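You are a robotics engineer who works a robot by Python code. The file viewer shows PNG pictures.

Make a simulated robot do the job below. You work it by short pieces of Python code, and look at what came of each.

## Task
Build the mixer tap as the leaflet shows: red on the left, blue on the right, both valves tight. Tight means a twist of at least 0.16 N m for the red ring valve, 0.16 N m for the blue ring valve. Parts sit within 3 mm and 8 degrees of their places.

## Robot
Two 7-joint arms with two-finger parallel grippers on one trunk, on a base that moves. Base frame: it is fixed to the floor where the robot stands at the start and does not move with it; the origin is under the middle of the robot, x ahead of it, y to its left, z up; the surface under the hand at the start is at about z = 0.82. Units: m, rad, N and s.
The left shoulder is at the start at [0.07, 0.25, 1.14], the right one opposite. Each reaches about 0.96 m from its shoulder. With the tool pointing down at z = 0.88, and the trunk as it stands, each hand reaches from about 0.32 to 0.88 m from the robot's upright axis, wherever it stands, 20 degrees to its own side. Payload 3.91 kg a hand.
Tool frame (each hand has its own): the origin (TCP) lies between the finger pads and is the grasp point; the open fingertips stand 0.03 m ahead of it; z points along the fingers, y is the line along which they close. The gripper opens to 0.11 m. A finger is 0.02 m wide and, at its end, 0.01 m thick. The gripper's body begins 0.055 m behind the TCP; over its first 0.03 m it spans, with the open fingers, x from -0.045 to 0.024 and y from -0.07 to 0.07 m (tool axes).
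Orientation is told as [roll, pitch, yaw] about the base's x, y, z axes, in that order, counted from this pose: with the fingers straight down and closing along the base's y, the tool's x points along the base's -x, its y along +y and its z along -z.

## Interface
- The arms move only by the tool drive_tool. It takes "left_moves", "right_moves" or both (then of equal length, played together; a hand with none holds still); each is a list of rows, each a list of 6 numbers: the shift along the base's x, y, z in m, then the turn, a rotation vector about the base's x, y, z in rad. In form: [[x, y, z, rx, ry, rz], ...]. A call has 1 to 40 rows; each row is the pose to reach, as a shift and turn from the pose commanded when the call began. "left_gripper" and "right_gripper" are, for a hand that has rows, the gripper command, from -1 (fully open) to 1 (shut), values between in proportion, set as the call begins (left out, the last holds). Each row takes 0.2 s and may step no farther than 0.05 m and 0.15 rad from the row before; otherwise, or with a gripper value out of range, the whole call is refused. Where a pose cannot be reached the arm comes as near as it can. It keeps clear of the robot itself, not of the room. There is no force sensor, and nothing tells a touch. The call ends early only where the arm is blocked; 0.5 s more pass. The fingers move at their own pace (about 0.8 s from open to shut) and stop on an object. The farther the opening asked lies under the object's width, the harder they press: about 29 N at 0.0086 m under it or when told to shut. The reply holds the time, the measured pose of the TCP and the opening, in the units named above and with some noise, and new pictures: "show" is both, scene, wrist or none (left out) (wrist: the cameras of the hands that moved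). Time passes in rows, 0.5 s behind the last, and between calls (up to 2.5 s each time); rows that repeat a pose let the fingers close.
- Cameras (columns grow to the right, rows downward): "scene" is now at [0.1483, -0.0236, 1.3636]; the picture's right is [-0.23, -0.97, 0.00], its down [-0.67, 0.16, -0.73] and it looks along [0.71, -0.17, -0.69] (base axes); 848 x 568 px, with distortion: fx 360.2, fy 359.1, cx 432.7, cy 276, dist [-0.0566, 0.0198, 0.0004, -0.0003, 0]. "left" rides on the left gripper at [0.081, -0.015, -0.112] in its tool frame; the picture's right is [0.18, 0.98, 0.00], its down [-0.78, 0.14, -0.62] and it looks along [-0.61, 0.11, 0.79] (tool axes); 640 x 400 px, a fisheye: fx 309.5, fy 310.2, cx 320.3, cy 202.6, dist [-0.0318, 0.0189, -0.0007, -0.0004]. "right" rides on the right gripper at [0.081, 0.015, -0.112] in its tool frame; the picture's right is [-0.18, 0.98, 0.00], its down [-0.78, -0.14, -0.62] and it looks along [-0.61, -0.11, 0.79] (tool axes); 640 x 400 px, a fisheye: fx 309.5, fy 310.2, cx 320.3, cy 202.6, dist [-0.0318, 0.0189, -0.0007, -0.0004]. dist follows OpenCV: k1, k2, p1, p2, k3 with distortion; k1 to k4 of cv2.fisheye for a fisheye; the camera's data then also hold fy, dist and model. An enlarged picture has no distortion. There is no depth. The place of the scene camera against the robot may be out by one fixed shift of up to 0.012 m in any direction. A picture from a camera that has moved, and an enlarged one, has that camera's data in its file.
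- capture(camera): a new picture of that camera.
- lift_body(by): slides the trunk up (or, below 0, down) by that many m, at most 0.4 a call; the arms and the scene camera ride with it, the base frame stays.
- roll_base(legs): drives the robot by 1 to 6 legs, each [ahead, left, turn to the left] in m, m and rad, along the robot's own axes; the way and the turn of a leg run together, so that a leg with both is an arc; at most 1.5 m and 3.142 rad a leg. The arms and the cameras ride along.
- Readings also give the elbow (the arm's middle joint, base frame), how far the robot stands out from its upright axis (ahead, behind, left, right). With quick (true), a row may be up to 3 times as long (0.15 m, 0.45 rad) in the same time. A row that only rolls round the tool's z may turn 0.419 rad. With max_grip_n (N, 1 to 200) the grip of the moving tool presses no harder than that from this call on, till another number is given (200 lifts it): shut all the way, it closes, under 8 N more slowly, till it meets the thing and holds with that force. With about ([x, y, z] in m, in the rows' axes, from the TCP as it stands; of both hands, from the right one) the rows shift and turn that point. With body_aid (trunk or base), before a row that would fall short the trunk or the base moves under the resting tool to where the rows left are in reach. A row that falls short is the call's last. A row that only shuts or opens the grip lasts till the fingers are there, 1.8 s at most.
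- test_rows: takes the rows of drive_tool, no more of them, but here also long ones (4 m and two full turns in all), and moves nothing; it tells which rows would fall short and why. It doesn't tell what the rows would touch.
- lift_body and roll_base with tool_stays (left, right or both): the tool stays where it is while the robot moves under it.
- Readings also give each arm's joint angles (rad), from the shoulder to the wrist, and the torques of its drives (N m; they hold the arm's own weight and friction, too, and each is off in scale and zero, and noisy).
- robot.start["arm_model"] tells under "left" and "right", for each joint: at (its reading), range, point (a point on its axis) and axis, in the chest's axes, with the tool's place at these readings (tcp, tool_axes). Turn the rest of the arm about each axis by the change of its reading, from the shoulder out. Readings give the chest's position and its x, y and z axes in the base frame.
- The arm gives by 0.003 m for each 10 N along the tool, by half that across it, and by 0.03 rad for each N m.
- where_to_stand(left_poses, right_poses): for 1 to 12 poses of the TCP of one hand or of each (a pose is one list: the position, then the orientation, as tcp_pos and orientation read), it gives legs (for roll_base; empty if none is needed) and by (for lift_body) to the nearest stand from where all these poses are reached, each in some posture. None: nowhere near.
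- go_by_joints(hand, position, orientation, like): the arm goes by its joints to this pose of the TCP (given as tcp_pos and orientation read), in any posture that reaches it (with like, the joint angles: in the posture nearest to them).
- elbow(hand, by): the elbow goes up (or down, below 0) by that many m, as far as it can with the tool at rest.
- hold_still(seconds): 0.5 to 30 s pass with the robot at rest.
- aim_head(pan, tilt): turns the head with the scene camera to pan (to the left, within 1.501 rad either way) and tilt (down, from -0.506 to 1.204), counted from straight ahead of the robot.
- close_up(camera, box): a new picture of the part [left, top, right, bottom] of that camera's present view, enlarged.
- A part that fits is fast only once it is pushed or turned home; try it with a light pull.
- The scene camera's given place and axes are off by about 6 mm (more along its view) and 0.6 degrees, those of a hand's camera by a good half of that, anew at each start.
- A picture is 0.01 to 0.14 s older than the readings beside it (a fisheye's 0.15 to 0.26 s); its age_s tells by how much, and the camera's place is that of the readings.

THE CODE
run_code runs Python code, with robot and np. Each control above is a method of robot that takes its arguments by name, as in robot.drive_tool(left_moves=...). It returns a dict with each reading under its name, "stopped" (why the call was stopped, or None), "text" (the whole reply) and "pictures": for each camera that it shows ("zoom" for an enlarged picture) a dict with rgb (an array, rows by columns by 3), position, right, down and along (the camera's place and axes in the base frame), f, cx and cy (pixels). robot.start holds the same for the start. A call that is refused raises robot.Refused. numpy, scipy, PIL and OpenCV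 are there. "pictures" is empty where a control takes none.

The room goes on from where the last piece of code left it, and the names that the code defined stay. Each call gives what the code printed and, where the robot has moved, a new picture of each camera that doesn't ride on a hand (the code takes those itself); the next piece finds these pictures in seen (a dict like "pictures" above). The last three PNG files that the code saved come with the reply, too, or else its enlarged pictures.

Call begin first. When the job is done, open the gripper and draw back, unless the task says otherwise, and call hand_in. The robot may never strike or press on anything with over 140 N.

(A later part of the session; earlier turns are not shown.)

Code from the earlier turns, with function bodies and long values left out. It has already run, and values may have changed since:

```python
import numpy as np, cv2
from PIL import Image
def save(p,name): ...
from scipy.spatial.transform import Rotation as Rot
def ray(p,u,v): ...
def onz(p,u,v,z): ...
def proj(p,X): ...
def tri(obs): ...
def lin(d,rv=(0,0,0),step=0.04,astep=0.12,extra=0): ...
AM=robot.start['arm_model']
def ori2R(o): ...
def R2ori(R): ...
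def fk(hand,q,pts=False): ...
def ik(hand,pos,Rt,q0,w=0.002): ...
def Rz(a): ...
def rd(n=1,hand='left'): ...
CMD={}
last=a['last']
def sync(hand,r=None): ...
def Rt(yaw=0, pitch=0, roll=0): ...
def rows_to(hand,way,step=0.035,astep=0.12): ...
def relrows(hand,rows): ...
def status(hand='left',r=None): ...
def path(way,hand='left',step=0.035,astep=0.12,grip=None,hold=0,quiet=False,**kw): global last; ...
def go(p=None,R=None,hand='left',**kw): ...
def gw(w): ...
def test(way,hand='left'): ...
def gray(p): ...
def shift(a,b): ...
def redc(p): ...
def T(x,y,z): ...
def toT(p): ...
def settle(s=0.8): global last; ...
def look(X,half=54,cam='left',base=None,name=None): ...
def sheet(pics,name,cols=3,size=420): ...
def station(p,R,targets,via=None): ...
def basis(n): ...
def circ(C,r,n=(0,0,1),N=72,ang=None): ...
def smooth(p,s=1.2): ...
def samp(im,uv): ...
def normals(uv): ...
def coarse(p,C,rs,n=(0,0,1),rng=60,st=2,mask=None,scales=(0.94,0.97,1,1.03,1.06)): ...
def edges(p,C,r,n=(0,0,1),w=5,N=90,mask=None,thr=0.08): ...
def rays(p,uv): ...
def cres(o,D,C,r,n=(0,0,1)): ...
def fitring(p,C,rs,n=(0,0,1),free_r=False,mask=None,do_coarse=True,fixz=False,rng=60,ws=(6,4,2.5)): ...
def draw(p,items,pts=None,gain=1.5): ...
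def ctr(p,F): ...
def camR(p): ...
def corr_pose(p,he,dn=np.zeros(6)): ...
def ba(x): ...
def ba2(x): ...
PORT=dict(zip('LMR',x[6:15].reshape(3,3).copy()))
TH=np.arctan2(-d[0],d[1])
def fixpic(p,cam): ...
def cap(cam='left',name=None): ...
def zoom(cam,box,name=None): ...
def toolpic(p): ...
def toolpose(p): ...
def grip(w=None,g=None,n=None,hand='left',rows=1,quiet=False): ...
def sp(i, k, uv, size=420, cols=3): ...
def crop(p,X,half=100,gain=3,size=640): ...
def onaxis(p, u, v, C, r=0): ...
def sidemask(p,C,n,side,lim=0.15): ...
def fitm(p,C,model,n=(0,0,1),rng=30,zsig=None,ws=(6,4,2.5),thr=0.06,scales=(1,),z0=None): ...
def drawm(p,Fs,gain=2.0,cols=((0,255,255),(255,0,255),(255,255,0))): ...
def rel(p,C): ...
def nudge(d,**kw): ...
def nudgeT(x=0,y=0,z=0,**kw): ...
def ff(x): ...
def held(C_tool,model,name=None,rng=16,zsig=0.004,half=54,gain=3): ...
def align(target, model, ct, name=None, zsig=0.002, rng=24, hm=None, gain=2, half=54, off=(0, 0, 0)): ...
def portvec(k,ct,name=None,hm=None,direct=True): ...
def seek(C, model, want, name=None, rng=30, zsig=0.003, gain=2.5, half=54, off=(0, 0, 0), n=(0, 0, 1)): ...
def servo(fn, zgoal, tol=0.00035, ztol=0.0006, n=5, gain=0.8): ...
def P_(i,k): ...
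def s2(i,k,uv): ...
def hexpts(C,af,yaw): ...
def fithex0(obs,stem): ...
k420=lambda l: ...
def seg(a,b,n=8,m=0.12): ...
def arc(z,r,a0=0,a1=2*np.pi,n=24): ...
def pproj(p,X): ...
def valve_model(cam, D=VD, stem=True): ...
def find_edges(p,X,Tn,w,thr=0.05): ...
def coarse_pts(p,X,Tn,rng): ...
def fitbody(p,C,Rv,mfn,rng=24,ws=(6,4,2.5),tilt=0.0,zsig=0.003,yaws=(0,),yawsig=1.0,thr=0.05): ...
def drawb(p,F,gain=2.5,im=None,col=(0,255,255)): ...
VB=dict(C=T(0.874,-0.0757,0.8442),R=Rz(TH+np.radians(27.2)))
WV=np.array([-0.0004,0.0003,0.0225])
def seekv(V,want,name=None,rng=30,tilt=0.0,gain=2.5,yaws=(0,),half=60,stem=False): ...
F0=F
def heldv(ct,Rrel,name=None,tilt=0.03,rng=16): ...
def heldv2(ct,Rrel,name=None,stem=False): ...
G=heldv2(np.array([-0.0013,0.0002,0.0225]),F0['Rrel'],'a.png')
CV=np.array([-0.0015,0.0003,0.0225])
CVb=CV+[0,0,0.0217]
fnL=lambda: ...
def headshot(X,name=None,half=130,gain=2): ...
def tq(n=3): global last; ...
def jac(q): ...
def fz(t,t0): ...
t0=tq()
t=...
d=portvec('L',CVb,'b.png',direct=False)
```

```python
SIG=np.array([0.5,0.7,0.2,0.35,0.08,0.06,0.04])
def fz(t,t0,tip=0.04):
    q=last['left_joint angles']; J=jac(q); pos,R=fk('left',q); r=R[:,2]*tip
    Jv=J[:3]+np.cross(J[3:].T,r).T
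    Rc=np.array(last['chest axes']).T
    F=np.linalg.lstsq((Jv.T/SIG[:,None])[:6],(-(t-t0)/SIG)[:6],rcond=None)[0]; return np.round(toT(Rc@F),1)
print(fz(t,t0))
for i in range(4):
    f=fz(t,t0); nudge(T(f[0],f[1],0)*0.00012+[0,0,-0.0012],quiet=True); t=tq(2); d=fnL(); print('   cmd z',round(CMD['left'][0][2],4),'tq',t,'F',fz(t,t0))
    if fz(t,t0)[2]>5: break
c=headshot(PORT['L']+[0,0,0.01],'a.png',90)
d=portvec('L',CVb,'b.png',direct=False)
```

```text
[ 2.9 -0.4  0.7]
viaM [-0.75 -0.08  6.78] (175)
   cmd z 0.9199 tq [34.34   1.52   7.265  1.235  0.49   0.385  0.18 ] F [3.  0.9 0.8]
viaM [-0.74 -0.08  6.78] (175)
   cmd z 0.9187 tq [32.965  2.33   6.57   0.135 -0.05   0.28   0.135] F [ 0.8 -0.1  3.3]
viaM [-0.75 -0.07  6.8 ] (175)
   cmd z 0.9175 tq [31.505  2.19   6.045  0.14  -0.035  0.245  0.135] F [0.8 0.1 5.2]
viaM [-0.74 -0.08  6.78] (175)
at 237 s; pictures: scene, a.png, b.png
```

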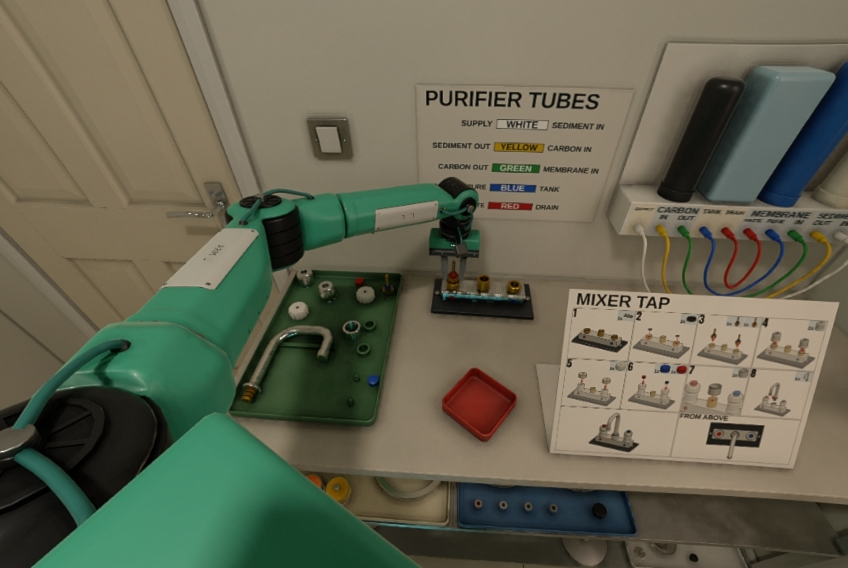

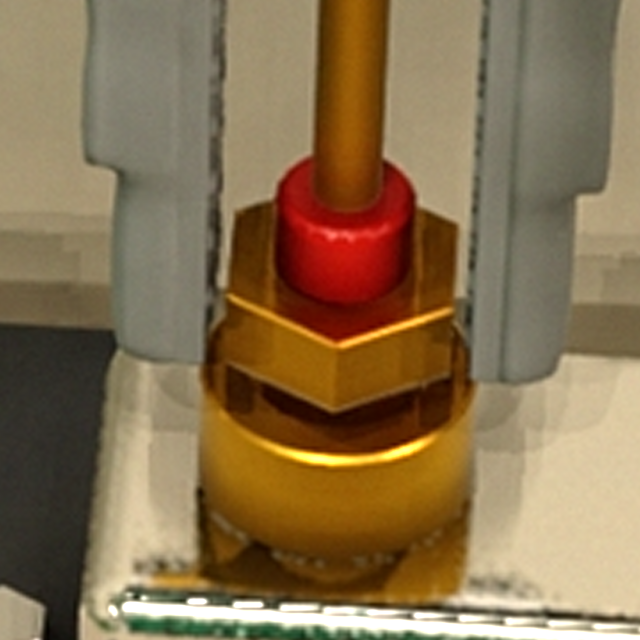

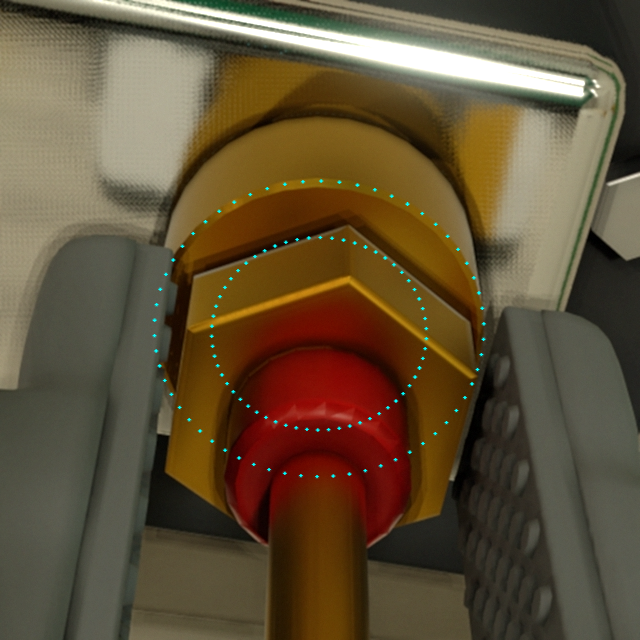

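```python
def yaw_now(): 
    x=toT(CMD['left'][1][:,0]); return np.arctan2(-x[1],-x[0])
def twist(dy,ct,dz=0,astep=0.12,**kw):
    p0,R_=CMD['left']; c=p0+R_@np.array([ct[0],ct[1],0]); n=int(np.ceil(abs(dy)/astep-1e-9)); way=[]
    for i in range(1,n+1):
        Q=Rz(dy*i/n); way.append((c+Q@(p0-c)+[0,0,dz*i/n],Q@R_))
    return path(way,astep=astep+1e-3,**kw)
for i in range(3):
    twist(-0.2,CV,quiet=True); t=tq(2); d=fnL(); print('   yaw',round(yaw_now(),2),'meas',round(last['left_orientation'][2]-TH,3),'tq',t,'F',fz(t,t0),last['left_gripper_width'])
c=headshot(PORT['L']+[0,0,0.01],'a.png',90)
d=portvec('L',CVb,'b.png',direct=False); status()
```

```text
viaM [-0.72  0.06  6.77] (178)
   yaw -0.2 meas -0.201 tq [31.62   2.315  6.315  0.325 -0.065  0.16   0.13 ] F [0.5 0.4 4.9] 0.0282
viaM [-0.61  0.2   6.73] (174)
   yaw -0.4 meas -0.4 tq [33.26   1.14   6.65  -0.295 -0.37  -0.465  0.125] F [-2.3  1.7  5.2] 0.0282
viaM [-0.55  0.3   6.8 ] (164)
   yaw -0.6 meas -0.603 tq [31.47   2.445  5.915  0.14  -0.095  0.255  0.115] F [ 0.6 -0.1  5.4] 0.0282
viaM [-0.56  0.31  6.83] (165)
left t=241.8 pos=[ 0.8188 -0.3878  0.9203] err_mm=[-2.5 -0.2  2.8] rerr=[-0.004  0.001 -0.003] w=0.0282 q=[1.333, 0.71, -1.515, 1.159, -1.696, 1.403, -2.838] tq=[31.41, 2.29, 5.88, 0.08, -0.08, 0.28, 0.1] chest_z=1.249
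at 242 s; pictures: scene, a.png, b.png
```

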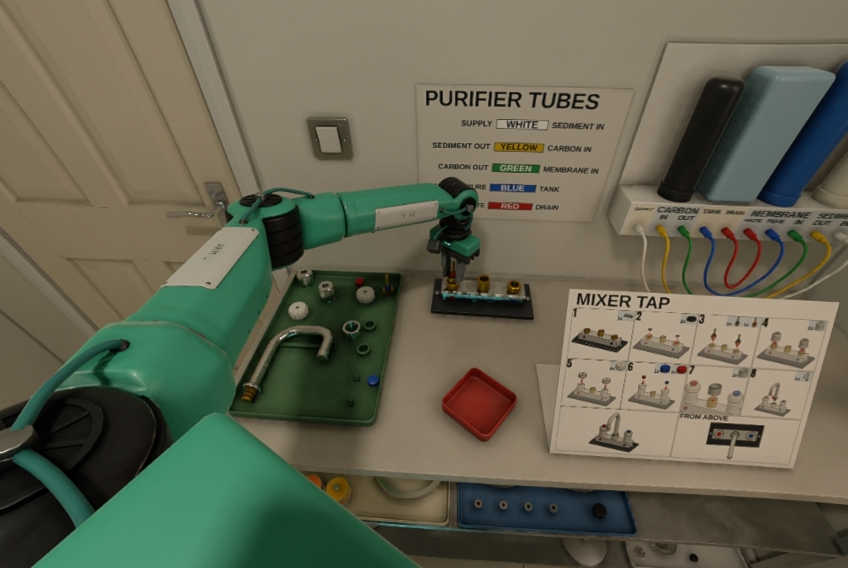

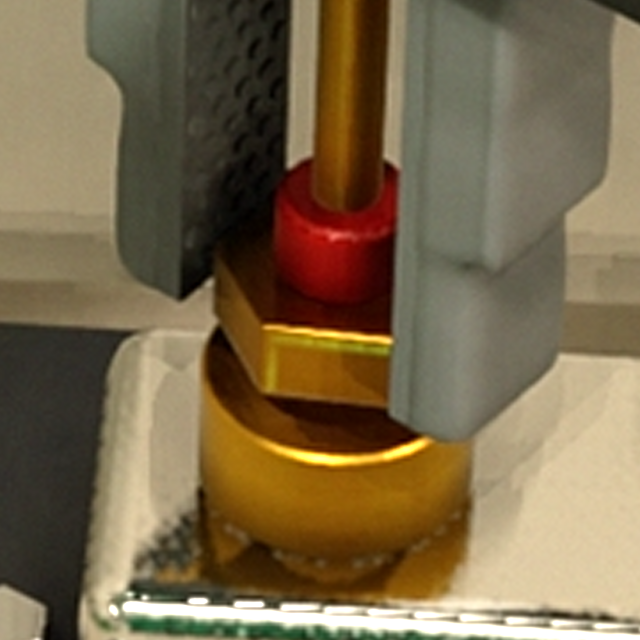

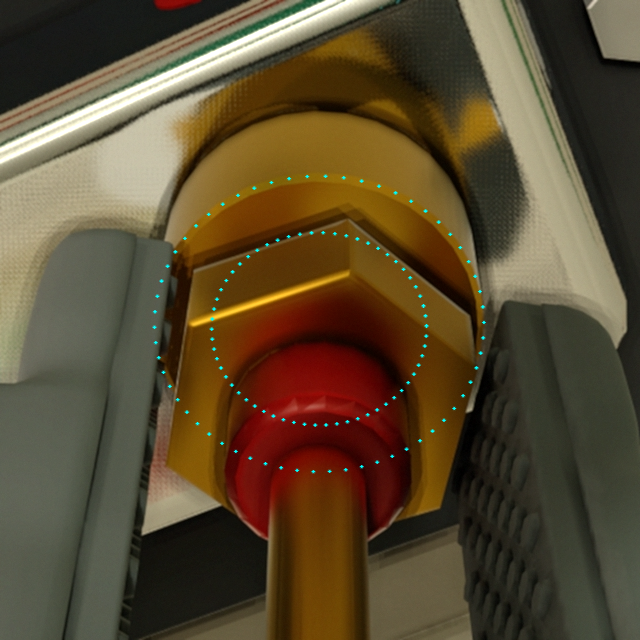

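```python
AX={'L':CMD['left'][0]+CMD['left'][1]@np.array([CV[0],CV[1],0])}; print(toT(AX['L']))
nudge([0,0,0.0022],quiet=True); settle(0.5)
grip(0.042,n=28); settle(0.5)
b=cap(); t_,R=toolpose(b); V=dict(C=t_+R@CV,R=R@F0['Rrel']); d,F,p=seekv(V,CV,rng=16,stem=True,tilt=0.05); V=dict(C=F['C'],R=F['R'])
twist(np.radians(120),CV,astep=0.2); settle()
d,F,p=seekv(V,WV,'a.png',rng=24,stem=True,tilt=0.05)
r=zoom('scene',[380,170,540,330],'b.png')
```

```text
[ 0.8774 -0.2404  0.9175]
left t=243.2 pos=[ 0.8201 -0.3873  0.9206] err_mm=[-1.2  0.3  0.9] rerr=[-0.004  0.003 -0.001] w=0.0422 q=[1.333, 0.712, -1.515, 1.161, -1.695, 1.405, -2.836] tq=[35.54, 2.01, 7.39, -0.04, -0.09, 0.18, 0.1] chest_z=1.249 
valve T [ 0.8786 -0.2403  0.8964] yawT -34.0 inl 61 72 0.67 in tool [-2.41 -0.15 23.22] rel yaw 0.5 axis [-0.003 -0.005 -1.   ]
left t=246.4 pos=[ 0.8216 -0.3896  0.9195] err_mm=[-0.9  0.4 -0.2] rerr=[ 0.004 -0.     0.002] w=0.0422 q=[1.309, 0.7, -1.464, 1.15, -1.731, 1.433, -0.74] tq=[36.48, 2.46, 7.34, 0.6, -0.27, 0.05, 0.17] chest_z=1.2473 
valve T [ 0.8756 -0.2404  0.8959] yawT -34.3 inl 65 73 0.47 in tool [-2.4   0.6  22.77] rel yaw 0.1 axis [-0.01   0.002 -1.   ]
at 247 s; pictures: scene, a.png, b.png
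```

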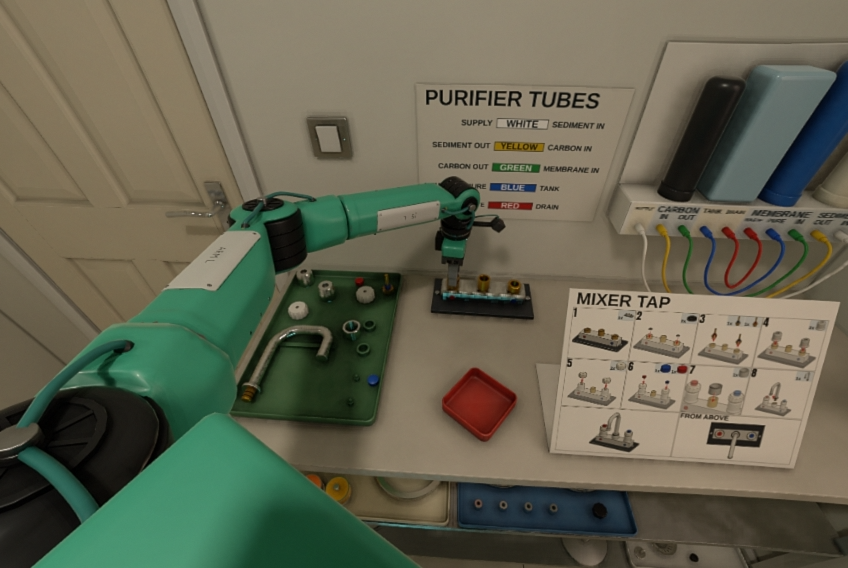

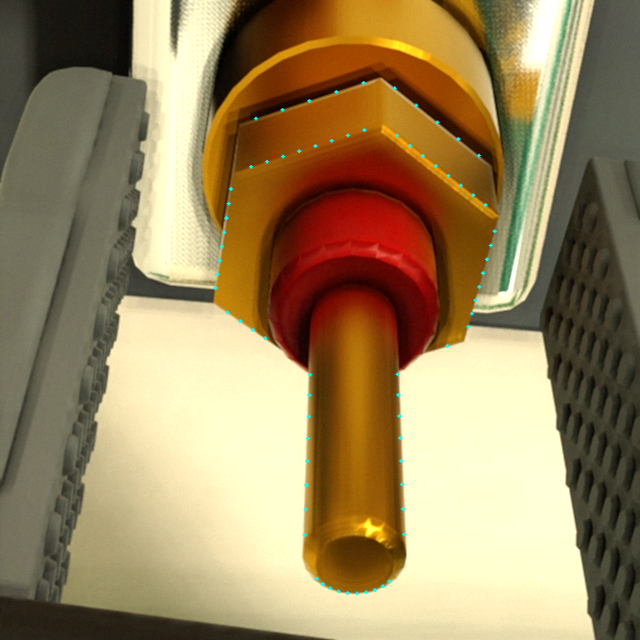

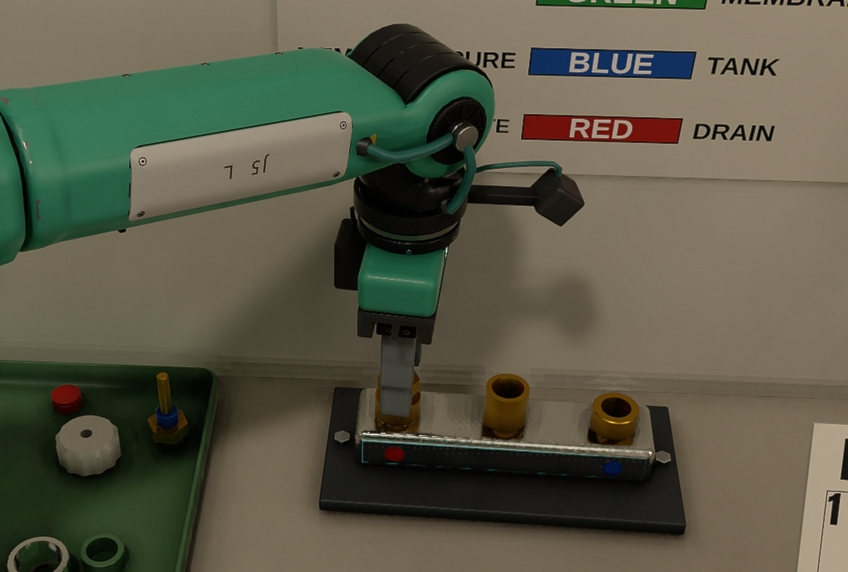

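```python
WV=np.array([-0.0010,0.0003,0.0228]); Z0=np.zeros(3)
def centre_on_valve(V,n=4):
    def fn():
        d,F,p=seekv(V,WV,rng=24,stem=True); V['C']=F['C'];V['R']=F['R'];V['F']=F; return d
    return servo(fn,0,tol=0.0007,ztol=0.0009,gain=0.55,n=n)
def stroke(total,nsteps,press=0.002,pitch=0.002,lim=0.2,k='L'):
    t0=tq(2); grip(g=1,n=28,quiet=True); settle(0.8); nudge([0,0,-press],quiet=True); t=tq(2); print('gripped w',last['left_gripper_width'],'tq7 free',t0[6],'F',fz(t,t0)); done=0
    for i in range(nsteps):
        dy=total/nsteps; twist(dy,Z0,dz=pitch*dy/(2*np.pi),quiet=True); done+=dy; t=tq(2)
        print(f"   yaw {yaw_now():.3f} meas {last['left_orientation'][2]-TH:.3f} tq7 {t[6]:.3f} F {fz(t,t0)} w {last['left_gripper_width']} z {last['left_tcp_pos'][2]}")
        if abs(t[6]-t0[6])>lim: print('   torque limit'); break
    return done,t,t0
V=dict(C=F['C'],R=F['R'])
centre_on_valve(V)
done,t,t0=stroke(-np.radians(120),6)
d=portvec('L',CVb,'a.png',direct=False)
c=headshot(PORT['L']+[0,0,0.01],'b.png',90)
```

```text
valve T [ 0.8756 -0.2404  0.8959] yawT -34.3 inl 67 73 0.52 in tool [-2.41  0.6  22.77] rel yaw 0.1 axis [-0.01   0.002 -1.   ]
valve T [ 0.8772 -0.2403  0.8967] yawT -34.3 inl 68 73 0.55 in tool [-0.52  0.09 22.89] rel yaw 0.2 axis [-0.009  0.002 -1.   ]
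left t=249.3 pos=[ 0.8217 -0.388   0.919 ] err_mm=[-0.8  1.2 -0.7] rerr=[ 0.007 -0.002 -0.002] w=0.0422 q=[1.309, 0.705, -1.464, 1.157, -1.731, 1.433, -0.742] tq=[36.05, 3.02, 7.41, 0.44, -0.19, 0.12, 0.15] chest_z=1.2473 
gripped w 0.0284 tq7 free 0.14 F [-0.   1.4  4.3]
   yaw 1.145 meas 1.148 tq7 0.125 F [ 2.8 -0.1  2.2] w 0.0284 z 0.9198
   yaw 0.796 meas 0.795 tq7 0.115 F [0.1 0.4 4. ] w 0.0284 z 0.9197
   yaw 0.447 meas 0.447 tq7 0.115 F [0.2 0.3 4. ] w 0.0284 z 0.9196
   yaw 0.098 meas 0.099 tq7 0.110 F [-0.1  0.3  3.7] w 0.0284 z 0.919
   yaw -0.251 meas -0.253 tq7 0.120 F [-0.2  0.2  3.3] w 0.0284 z 0.9189
   yaw -0.600 meas -0.601 tq7 0.110 F [-0.  0.  4.] w 0.0284 z 0.9188
viaM [-1.9   1.33  7.58] (175)
at 266 s; pictures: scene, a.png, b.png
```

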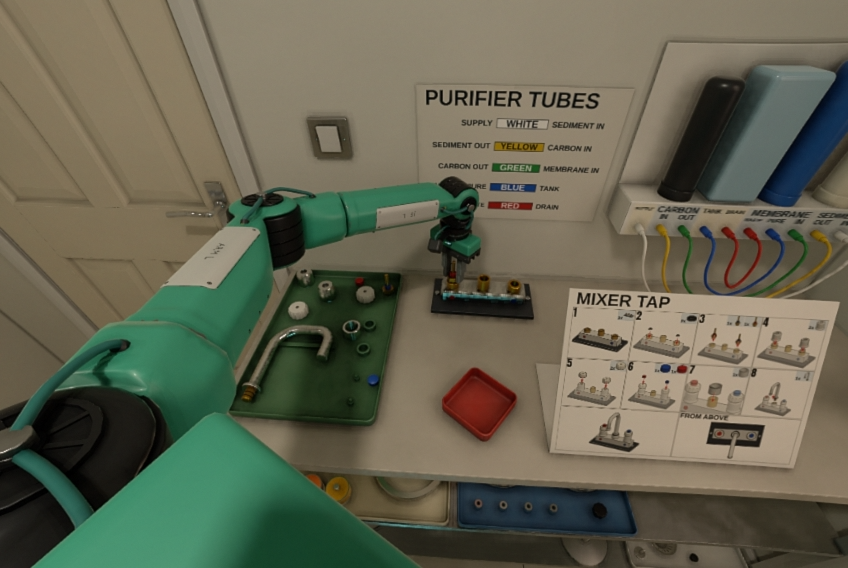

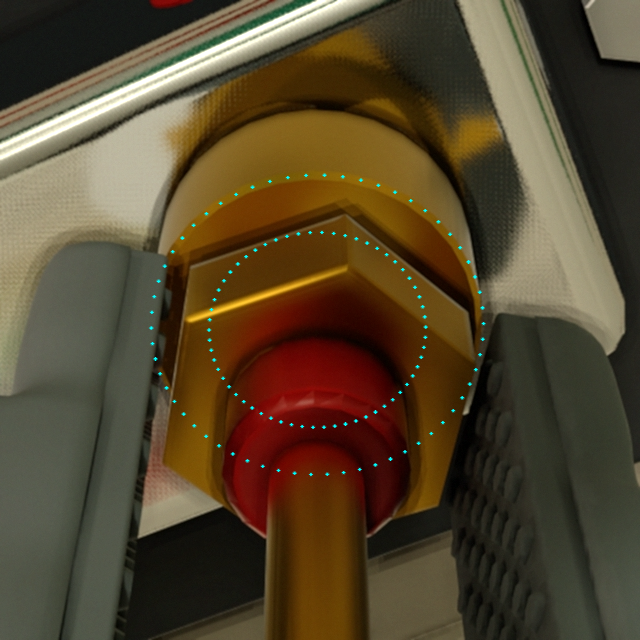

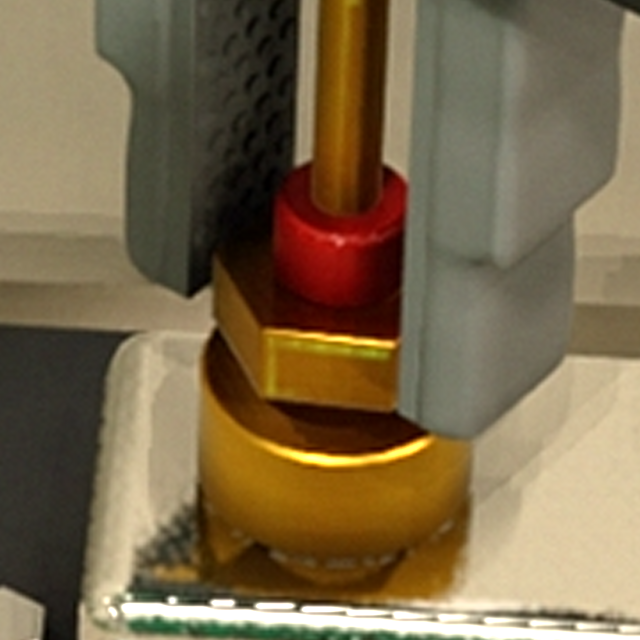

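```python
def stroke(total,nsteps,press=0.0015,pitch=0.002,lim=0.07,base=0.115):
    t0=tq(1); grip(g=1,n=28,quiet=True); settle(0.8); nudge([0,0,-press],quiet=True); log=[]; hit=False
    for i in range(nsteps):
        dy=total/nsteps; twist(dy,Z0,dz=pitch*dy/(2*np.pi),quiet=True,astep=0.2); t=tq(1)
        if base-t[6]>lim: t=tq(3)
        log.append(round(float(t[6]),2))
        if base-t[6]>lim: hit=True; break
    print('  w',last['left_gripper_width'],'yaw',round(yaw_now(),3),'tq7',log,'F',fz(t,t0))
    return hit
def regrip(V,back,press=0.0015):
    nudge([0,0,press],quiet=True); grip(0.042,quiet=True); settle(0.5)
    twist(back,Z0,astep=0.3,quiet=True); settle()
    centre_on_valve(V)
nudge([0,0,0.0005],quiet=True)
hit=False
for k in range(4):
    regrip(V,np.radians(120))
    hit=stroke(-np.radians(120),12)
    if hit: break
c=headshot(PORT['L']+[0,0,0.01],'b.png',90)
```

```text
valve T [ 0.8764 -0.2405  0.8966] yawT -34.1 inl 68 73 0.56 in tool [-0.13 -0.06 23.09] rel yaw 0.3 axis [-0.005  0.002 -1.   ]
valve T [ 0.8776 -0.2408  0.8955] yawT -34.1 inl 68 73 0.54 in tool [-0.8   0.03 23.15] rel yaw 0.2 axis [-0.005  0.002 -1.   ]
left t=272.8 pos=[ 0.8211 -0.3873  0.9194] err_mm=[-1.5  2.4  0.5] rerr=[0.001 0.002 0.001] w=0.0423 q=[1.321, 0.709, -1.48, 1.161, -1.717, 1.429, -0.74] tq=[35.61, 2.98, 7.39, 0.33, -0.19, 0.1, 0.16] chest_z=1.2443 
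  w 0.0285 yaw -0.6 tq7 [0.12, 0.14, 0.11, 0.1, 0.12, 0.12, 0.12, 0.12, 0.08, 0.1, 0.15, 0.12] F [ 0.6 -2.3  4.7]
valve T [ 0.8768 -0.2398  0.8952] yawT -34.2 inl 65 73 0.49 in tool [-1.2   1.3  22.99] rel yaw 0.3 axis [-0.007  0.004 -1.   ]
valve T [ 0.8768 -0.2398  0.8951] yawT -34.2 inl 64 73 0.48 in tool [-1.22  1.31 23.1 ] rel yaw 0.4 axis [-0.007  0.004 -1.   ]
valve T [ 0.8769 -0.241   0.8958] yawT -34.1 inl 67 73 0.58 in tool [-0.56 -0.04 22.65] rel yaw 0.5 axis [-0.005  0.005 -1.   ]
left t=296.1 pos=[ 0.8206 -0.3883  0.9183] err_mm=[-1.   0.9  0.4] rerr=[ 0.004  0.004 -0.002] w=0.0422 q=[1.312, 0.705, -1.468, 1.155, -1.724, 1.433, -0.747] tq=[35.72, 2.85, 7.33, 0.45, -0.18, 0.13, 0.17] chest_z=1.2453 
  w 0.0282 yaw -0.6 tq7 [0.14, 0.13, 0.18, 0.13, 0.11, 0.12, 0.13, 0.13, 0.07, 0.12, 0.12, 0.12] F [0.1 1.2 6.1]
valve T [ 0.8762 -0.2395  0.8966] yawT -33.9 inl 67 72 0.53 in tool [-0.44 -0.47 21.94] rel yaw 0.6 axis [-0.009  0.004 -1.   ]
valve T [ 0.8767 -0.2401  0.8948] yawT -33.8 inl 68 73 0.56 in tool [-0.84  0.63 21.88] rel yaw 0.7 axis [-0.009  0.004 -1.   ]
valve T [ 0.8757 -0.2396  0.8951] yawT -33.7 inl 61 72 0.52 in tool [-0.61 -0.48 22.94] rel yaw 0.8 axis [-0.008  0.003 -1.   ]
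valve T [ 0.876  -0.2397  0.8946] yawT -33.8 inl 62 73 0.62 in tool [-0.67  0.49 22.7 ] rel yaw 0.7 axis [-0.008  0.004 -1.   ]
left t=318.8 pos=[ 0.8214 -0.3886  0.9178] err_mm=[-0.7  1.4 -0.4] rerr=[ 0.004  0.001 -0.002] w=0.0421 q=[1.316, 0.705, -1.475, 1.155, -1.723, 1.429, -0.745] tq=[35.54, 2.92, 7.44, 0.38, -0.16, 0.1, 0.15] chest_z=1.2441 
  w 0.0285 yaw -0.6 tq7 [0.13, 0.12, 0.13, 0.13, 0.12, 0.13, 0.12, 0.13, 0.11, 0.11, 0.15, 0.16] F [-0.3  1.7  2.6]
valve T [ 0.8756 -0.24    0.895 ] yawT -33.6 inl 68 73 0.55 in tool [-0.35  0.55 20.84] rel yaw 0.8 axis [-0.008  0.007 -1.   ]
valve T [ 0.8769 -0.2399  0.8953] yawT -33.5 inl 61 72 0.52 in tool [-0.58 -0.45 22.63] rel yaw 0.8 axis [-0.007  0.006 -1.   ]
valve T [ 0.8757 -0.2392  0.8954] yawT -33.5 inl 62 73 0.57 in tool [-1.05  0.21 22.2 ] rel yaw 0.9 axis [-0.007  0.006 -1.   ]
left t=342.0 pos=[ 0.8209 -0.3894  0.9176] err_mm=[-1.3  1.2 -1.1] rerr=[ 0.005  0.004 -0.001] w=0.0422 q=[1.311, 0.703, -1.47, 1.152, -1.724, 1.431, -0.745] tq=[35.76, 2.78, 7.38, 0.55, -0.2, 0.12, 0.15] chest_z=1.2451 
  w 0.0282 yaw -0.6 tq7 [0.08, 0.08, 0.09, 0.11, 0.12, 0.08, 0.09, 0.12, 0.16, 0.1, 0.14, 0.09] F [-3.2  2.8  3. ]
at 357 s; pictures: scene, b.png
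```

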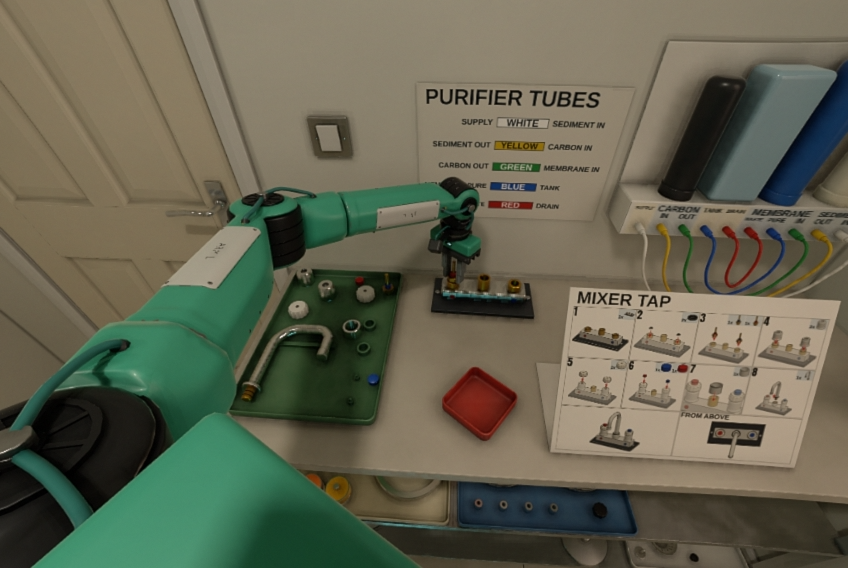

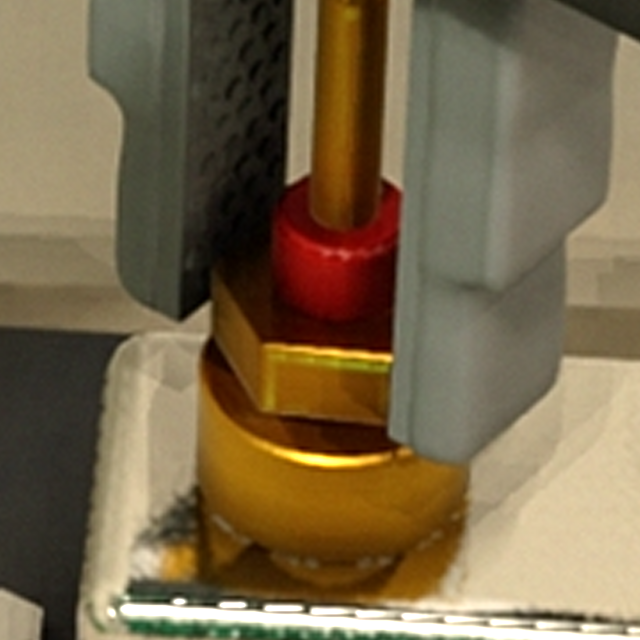

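```python
import time; t_0=time.time()
for k in range(6):
    regrip(V,np.radians(120))
    hit=stroke(-np.radians(120),12,pitch=0.0015)
    if hit: break
c=headshot(PORT['L']+[0,0,0.01],'b.png',90); print(hit,time.time()-t_0)
```

```text
valve T [ 0.8749 -0.24    0.8941] yawT -33.5 inl 65 73 0.52 in tool [-1.26  0.87 21.45] rel yaw 0.8 axis [-0.003 -0.    -1.   ]
valve T [ 0.8753 -0.2403  0.8946] yawT -33.7 inl 65 72 0.5 in tool [-0.91 -0.12 21.41] rel yaw 0.7 axis [-0.003 -0.    -1.   ]
valve T [ 0.875  -0.2409  0.8942] yawT -33.7 inl 59 72 0.5 in tool [-1.49 -0.03 22.24] rel yaw 0.8 axis [-0.003 -0.001 -1.   ]
left t=363.5 pos=[ 0.8219 -0.3886  0.9167] err_mm=[-0.3  1.9 -2.8] rerr=[ 0.001 -0.004 -0.001] w=0.0422 q=[1.307, 0.707, -1.47, 1.159, -1.73, 1.421, -0.742] tq=[35.79, 2.74, 7.37, 0.57, -0.18, 0.11, 0.14] chest_z=1.2469 
  w 0.0283 yaw -0.6 tq7 [0.11, 0.15, 0.2, 0.12, 0.05, 0.07, 0.08, 0.14, 0.12, 0.16, 0.17, 0.2] F [-0.2  1.3 -3.2]
valve T [ 0.8763 -0.2397  0.8943] yawT -33.3 inl 65 72 0.56 in tool [-1.32  0.68 24.35] rel yaw 1.3 axis [-0.004  0.003 -1.   ]
valve T [ 0.8762 -0.2403  0.8941] yawT -33.2 inl 59 72 0.57 in tool [-0.48  0.48 23.24] rel yaw 1.4 axis [-0.005  0.004 -1.   ]
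left t=383.6 pos=[ 0.8206 -0.3874  0.9169] err_mm=[-1.4  2.9 -1.3] rerr=[ 0.001  0.004 -0.004] w=0.0422 q=[1.319, 0.709, -1.48, 1.157, -1.716, 1.426, -0.747] tq=[35.45, 2.58, 7.53, 0.43, -0.18, 0.13, 0.16] chest_z=1.2428 
  w 0.0282 yaw -0.6 tq7 [0.18, 0.12, 0.11, 0.09, 0.1, 0.13, 0.1, 0.1, 0.12, 0.12, 0.14, 0.11] F [ 0.7 -1.1  3.6]
valve T [ 0.877  -0.239   0.8942] yawT -33.1 inl 67 73 0.57 in tool [-1.16  1.26 23.26] rel yaw 1.5 axis [-0.006  0.006 -1.   ]
valve T [ 0.8755 -0.2399  0.8931] yawT -33.0 inl 57 72 0.56 in tool [-0.86  0.09 23.21] rel yaw 1.4 axis [-0.004  0.008 -1.   ]
left t=404.3 pos=[ 0.8211 -0.3884  0.9163] err_mm=[-0.4  1.7 -1.1] rerr=[ 0.002  0.006 -0.002] w=0.0422 q=[1.299, 0.702, -1.456, 1.15, -1.735, 1.431, -0.749] tq=[35.85, 2.62, 7.28, 0.52, -0.18, 0.12, 0.14] chest_z=1.2473 
  w 0.0282 yaw -0.6 tq7 [0.12, 0.12, 0.1, 0.12, 0.12, 0.14, 0.13, 0.09, 0.15, 0.13, 0.09, 0.12] F [-3.4  0.3  2.7]
valve T [ 0.8765 -0.2395  0.8923] yawT -32.8 inl 64 72 0.51 in tool [-1.1  -0.14 24.35] rel yaw 1.7 axis [-0.007  0.    -1.   ]
valve T [ 0.8759 -0.2405  0.8921] yawT -32.9 inl 64 72 0.52 in tool [-0.73 -0.24 23.45] rel yaw 1.6 axis [-0.009  0.001 -1.   ]
left t=424.8 pos=[ 0.8201 -0.3881  0.9169] err_mm=[-1.7  2.   0.9] rerr=[ 0.004 -0.001 -0.001] w=0.0422 q=[1.299, 0.703, -1.459, 1.155, -1.738, 1.426, -0.744] tq=[35.7, 3.1, 7.33, 0.52, -0.18, 0.12, 0.15] chest_z=1.2483 
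  w 0.0281 yaw -0.6 tq7 [0.1, 0.12, 0.11, 0.12, 0.11, 0.12, 0.12, 0.09, 0.08, 0.11, 0.1, 0.21] F [ 0.5 -0.7  2.1]
valve T [ 0.8768 -0.239   0.8922] yawT -32.7 inl 64 72 0.56 in tool [-1.27 -0.22 23.01] rel yaw 1.9 axis [-0.007  0.006 -1.   ]
left t=444.0 pos=[ 0.8205 -0.3872  0.916 ] err_mm=[-1.3  2.9  0.5] rerr=[ 0.005  0.002 -0.004] w=0.042 q=[1.309, 0.703, -1.475, 1.152, -1.724, 1.424, -0.747] tq=[35.95, 3.19, 7.46, 0.5, -0.19, 0.11, 0.14] chest_z=1.2462 
  w 0.028 yaw -0.6 tq7 [0.11, 0.11, 0.11, 0.15, 0.11, 0.12, 0.07, 0.1, 0.12, 0.1, 0.18, 0.1] F [-2.3 -1.2  2. ]
valve T [ 0.8763 -0.2397  0.8898] yawT -32.8 inl 57 72 0.57 in tool [-0.3   0.51 23.23] rel yaw 1.9 axis [-0.001  0.004 -1.   ]
valve T [ 0.8757 -0.2397  0.8919] yawT -32.7 inl 64 72 0.51 in tool [-0.76  0.6  23.96] rel yaw 2.0 axis [ 0.001  0.005 -1.   ]
valve T [ 0.8757 -0.2397  0.8918] yawT -32.7 inl 64 72 0.46 in tool [-0.79  0.57 24.07] rel yaw 1.9 axis [ 0.001  0.005 -1.   ]
valve T [ 0.8761 -0.2405  0.892 ] yawT -32.6 inl 64 72 0.5 in tool [-1.54 -0.33 24.06] rel yaw 2.0 axis [-0.002  0.005 -1.   ]
valve T [ 0.8766 -0.2396  0.8919] yawT -32.6 inl 65 72 0.49 in tool [-1.03 -0.39 22.87] rel yaw 2.0 axis [-0.001  0.003 -1.   ]
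left t=468.1 pos=[ 0.8202 -0.3879  0.9154] err_mm=[-1.4  2.5  2.6] rerr=[-0.002  0.003 -0.004] w=0.0424 q=[1.323, 0.71, -1.491, 1.161, -1.709, 1.417, -0.745] tq=[35.9, 2.9, 7.48, 0.41, -0.15, 0.11, 0.16] chest_z=1.2412 
  w 0.0285 yaw -0.6 tq7 [0.11, 0.12, 0.12, 0.13, 0.12, 0.12, 0.11, 0.12, 0.1, 0.12, 0.11, 0.1] F [-0.5  1.7  6.8]
False 195.32910585403442
at 483 s; pictures: scene, b.png
```

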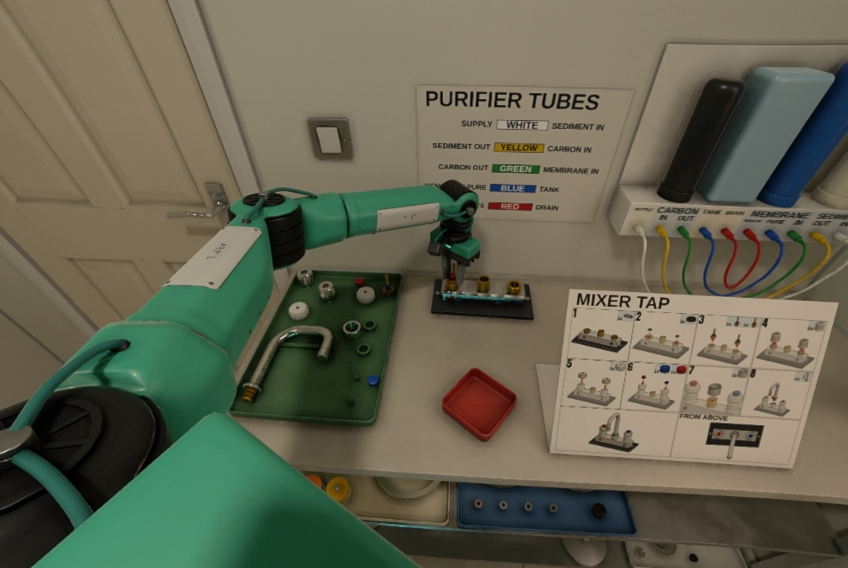

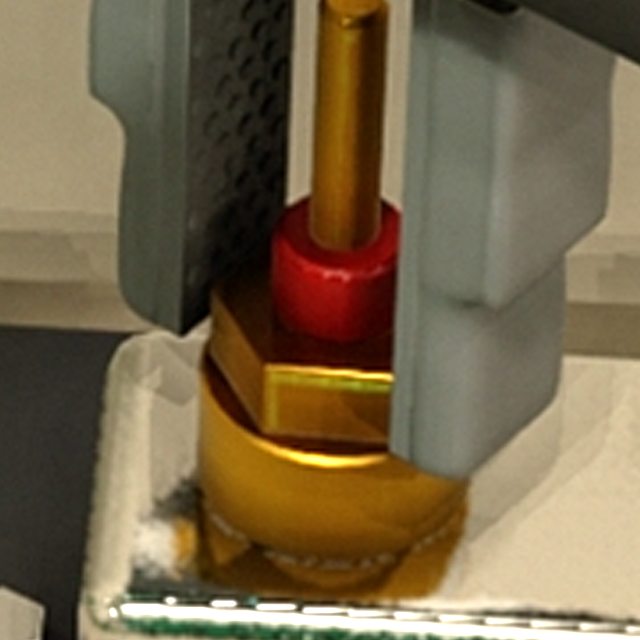

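```python
for k in range(2):
    regrip(V,np.radians(120))
    hit=stroke(-np.radians(120),18,pitch=0.0015,press=0.001)
    if hit: break
c=headshot(PORT['L']+[0,0,0.01],'b.png',90); print(hit); status()
```

```text
valve T [ 0.8763 -0.2404  0.8915] yawT -32.6 inl 64 72 0.5 in tool [-0.88  0.26 22.25] rel yaw 1.7 axis [-0.004  0.003 -1.   ]
left t=486.8 pos=[ 0.8203 -0.3878  0.9137] err_mm=[-1.3  2.6  1.4] rerr=[0.001 0.001 0.002] w=0.0422 q=[1.297, 0.702, -1.463, 1.148, -1.735, 1.419, -0.745] tq=[35.97, 2.97, 7.36, 0.54, -0.19, 0.1, 0.12] chest_z=1.2494 
  w 0.0285 yaw 0.214 tq7 [0.17, 0.14, 0.14, 0.17, 0.16, 0.13, 0.11, 0.15, 0.05, 0.05, -0.06] F [-2.6  0.6  0.3]
True
left t=503.5 pos=[ 0.8211 -0.3882  0.9131] err_mm=[-0.5  2.2  2.1] rerr=[0.003 0.002 0.005] w=0.0285 q=[1.316, 0.7, -1.501, 1.145, -1.71, 1.405, -2.021] tq=[36.74, 2.23, 7.57, -0.02, -0.61, -0.36, -0.08] chest_z=1.2487
at 504 s; pictures: scene, b.png
```

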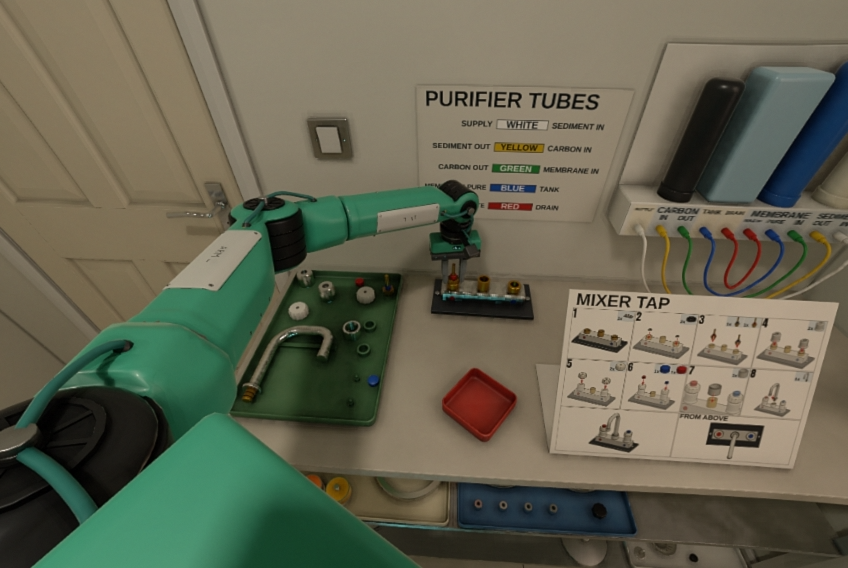

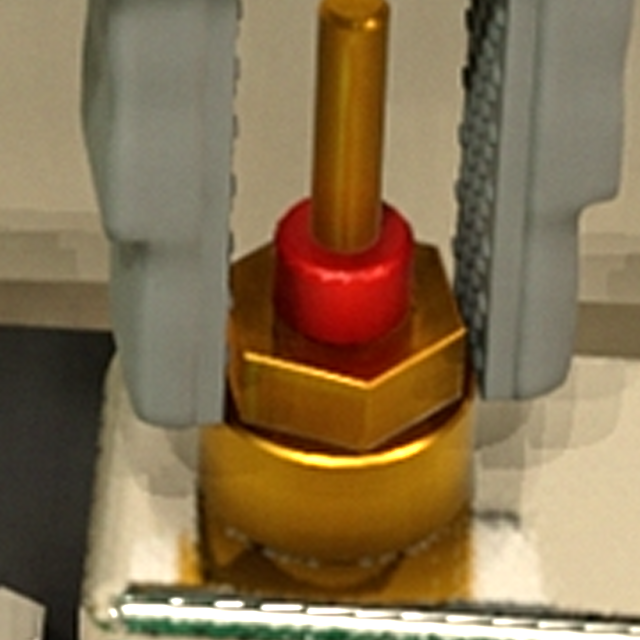

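```python
def tighten(goal=0.30,base=0.125,dy=-0.035,n=10):
    for i in range(n):
        t=tq(4); b=cap(); t_,R=toolpose(b)
        p=look(V['C']+[0,0,0.012],half=60,base=b); Rv=Rz(TH+yaw_now()+np.radians(2))
        F=fitbody(p,t_+R@WV,Rv,lambda c:valve_model(c,stem=False),rng=14,yaws=(0,0.06,0.12,0.2))
        print(f"yaw cmd {np.degrees(yaw_now()):.1f} valve {np.degrees(F['yaw']):.1f} ({F['inl']}) twist {base-t[6]:.3f} w {last['left_gripper_width']}")
        if base-t[6]>goal or yaw_now()<-0.62: break
        twist(dy,Z0,quiet=True)
    return base-t[6]
tighten()
```

```text
yaw cmd 12.3 valve 15.0 (36) twist 0.160 w 0.0285
yaw cmd 10.3 valve 13.4 (36) twist 0.235 w 0.0285
yaw cmd 8.3 valve 11.4 (36) twist 0.245 w 0.0285
yaw cmd 6.3 valve 9.6 (37) twist 0.253 w 0.0285
yaw cmd 4.3 valve 7.6 (38) twist 0.280 w 0.0285
yaw cmd 2.3 valve 6.5 (37) twist 0.318 w 0.0285
at 519 s; pictures: scene, 1227_zoom.png, 1234_zoom.png, 1241_zoom.png
```

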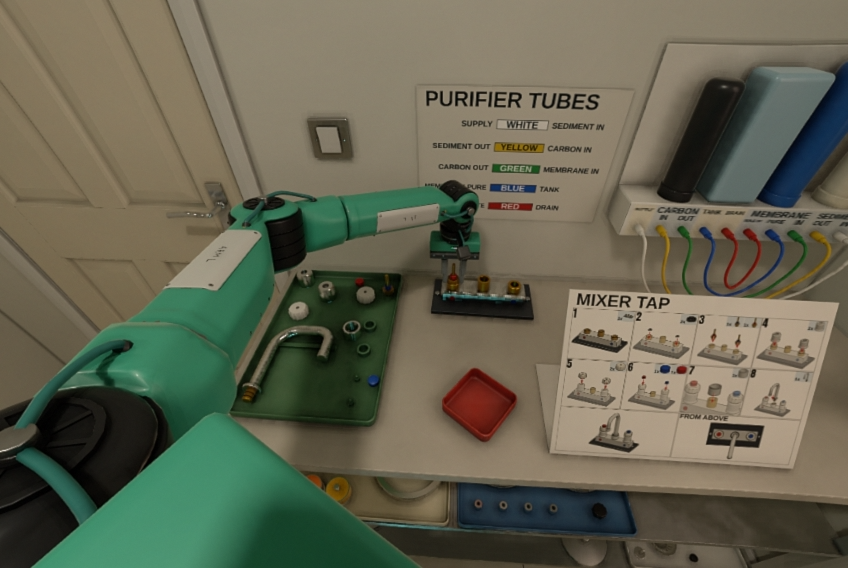

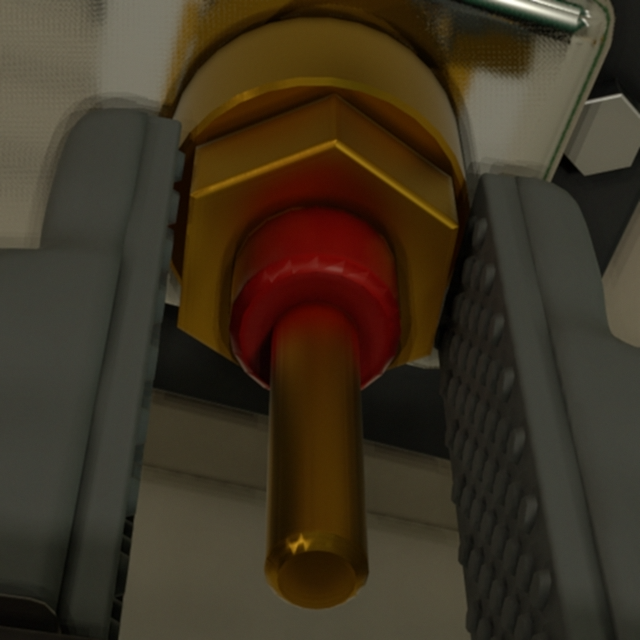

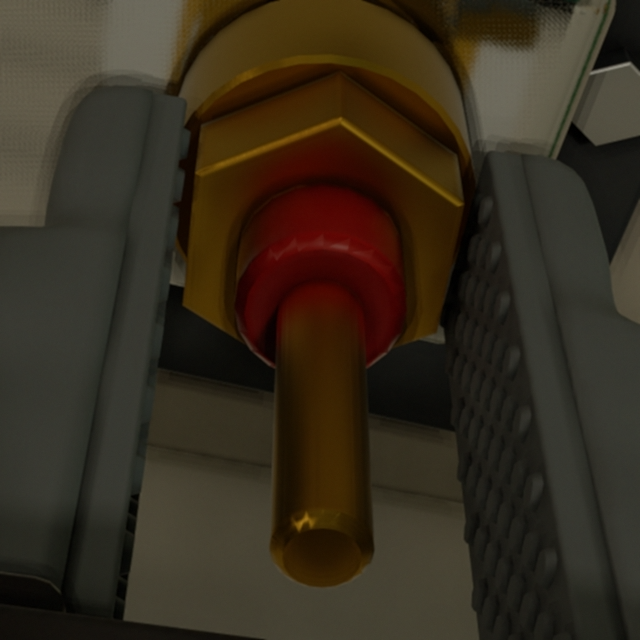

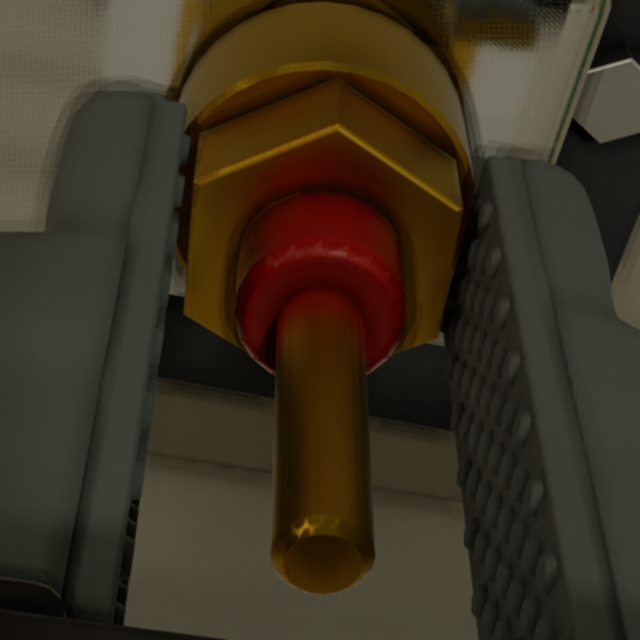

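```python
grip(0.040); settle(); print('tq7 free',tq(4)[6])
V['R']=Rz(TH+np.radians(6.5)); d,F,p=seekv(V,WV,'a.png',stem=True); VL=dict(C=F['C'],R=F['R'])
nudge([0,0,0.09],step=0.015)
yB=np.radians(27.2)
path([(VB['C']+T(-0.01,0,0.15),Rt(yB)),(VB['C']+[0,0,0.085],None)]); settle()
d,F,p=seekv(VB,WV,'b.png'); VB['C']=F['C']
print('tray corner/rim near blue valve:',[toT(onz(P_(3,'vB'),u,v,0.8395)) for u,v in ((150,100),(135,300),(115,550))])
```

```text
left t=519.2 pos=[ 0.8197 -0.389   0.914 ] err_mm=[-1.9  1.4  3. ] rerr=[ 0.003  0.002 -0.003] w=0.0405 q=[1.316, 0.7, -1.506, 1.147, -1.709, 1.401, -2.201] tq=[36.09, 3.18, 7.45, 0.2, -0.18, 0.08, 0.11] chest_z=1.2494 
tq7 free 0.15000000000000002
valve T [ 0.8763 -0.2401  0.8907] yawT 6.4 inl 60 72 0.62 in tool [-1.14  0.94 20.99] rel yaw 4.4 axis [ 0.003  0.001 -1.   ]
left t=523.6 pos=[ 0.8216 -0.3888  1.0028] err_mm=[-0.   1.6  1.8] rerr=[ 0.003  0.002 -0.003] w=0.0405 q=[1.433, 0.737, -1.47, 1.215, -1.67, 1.543, -2.176] tq=[36.23, 0.73, 7.75, -0.12, -0.11, 0.19, 0.18] chest_z=1.2494 
left t=526.0 pos=[ 0.8478 -0.2234  0.9306] err_mm=[0.  2.3 1.4] rerr=[-0.001 -0.001  0.002] w=0.0405 q=[1.302, 1.033, -1.489, 1.311, -1.665, 1.386, -1.932] tq=[29.5, 5.08, 7.82, -0.32, -0.17, 0.21, 0.15] chest_z=1.2472 
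valve T [ 0.8741 -0.0749  0.8432] yawT 27.1 inl 46 47 0.61 in tool [ 1.55 -0.59 86.54] rel yaw -0.2 axis [-0.    -0.001 -1.   ]
tray corner/rim near blue valve: [array([ 0.8472, -0.1045,  0.8395]), array([ 0.8783, -0.1035,  0.8395]), array([ 0.9246, -0.1023,  0.8395])]
at 527 s; pictures: scene, a.png, b.png
```

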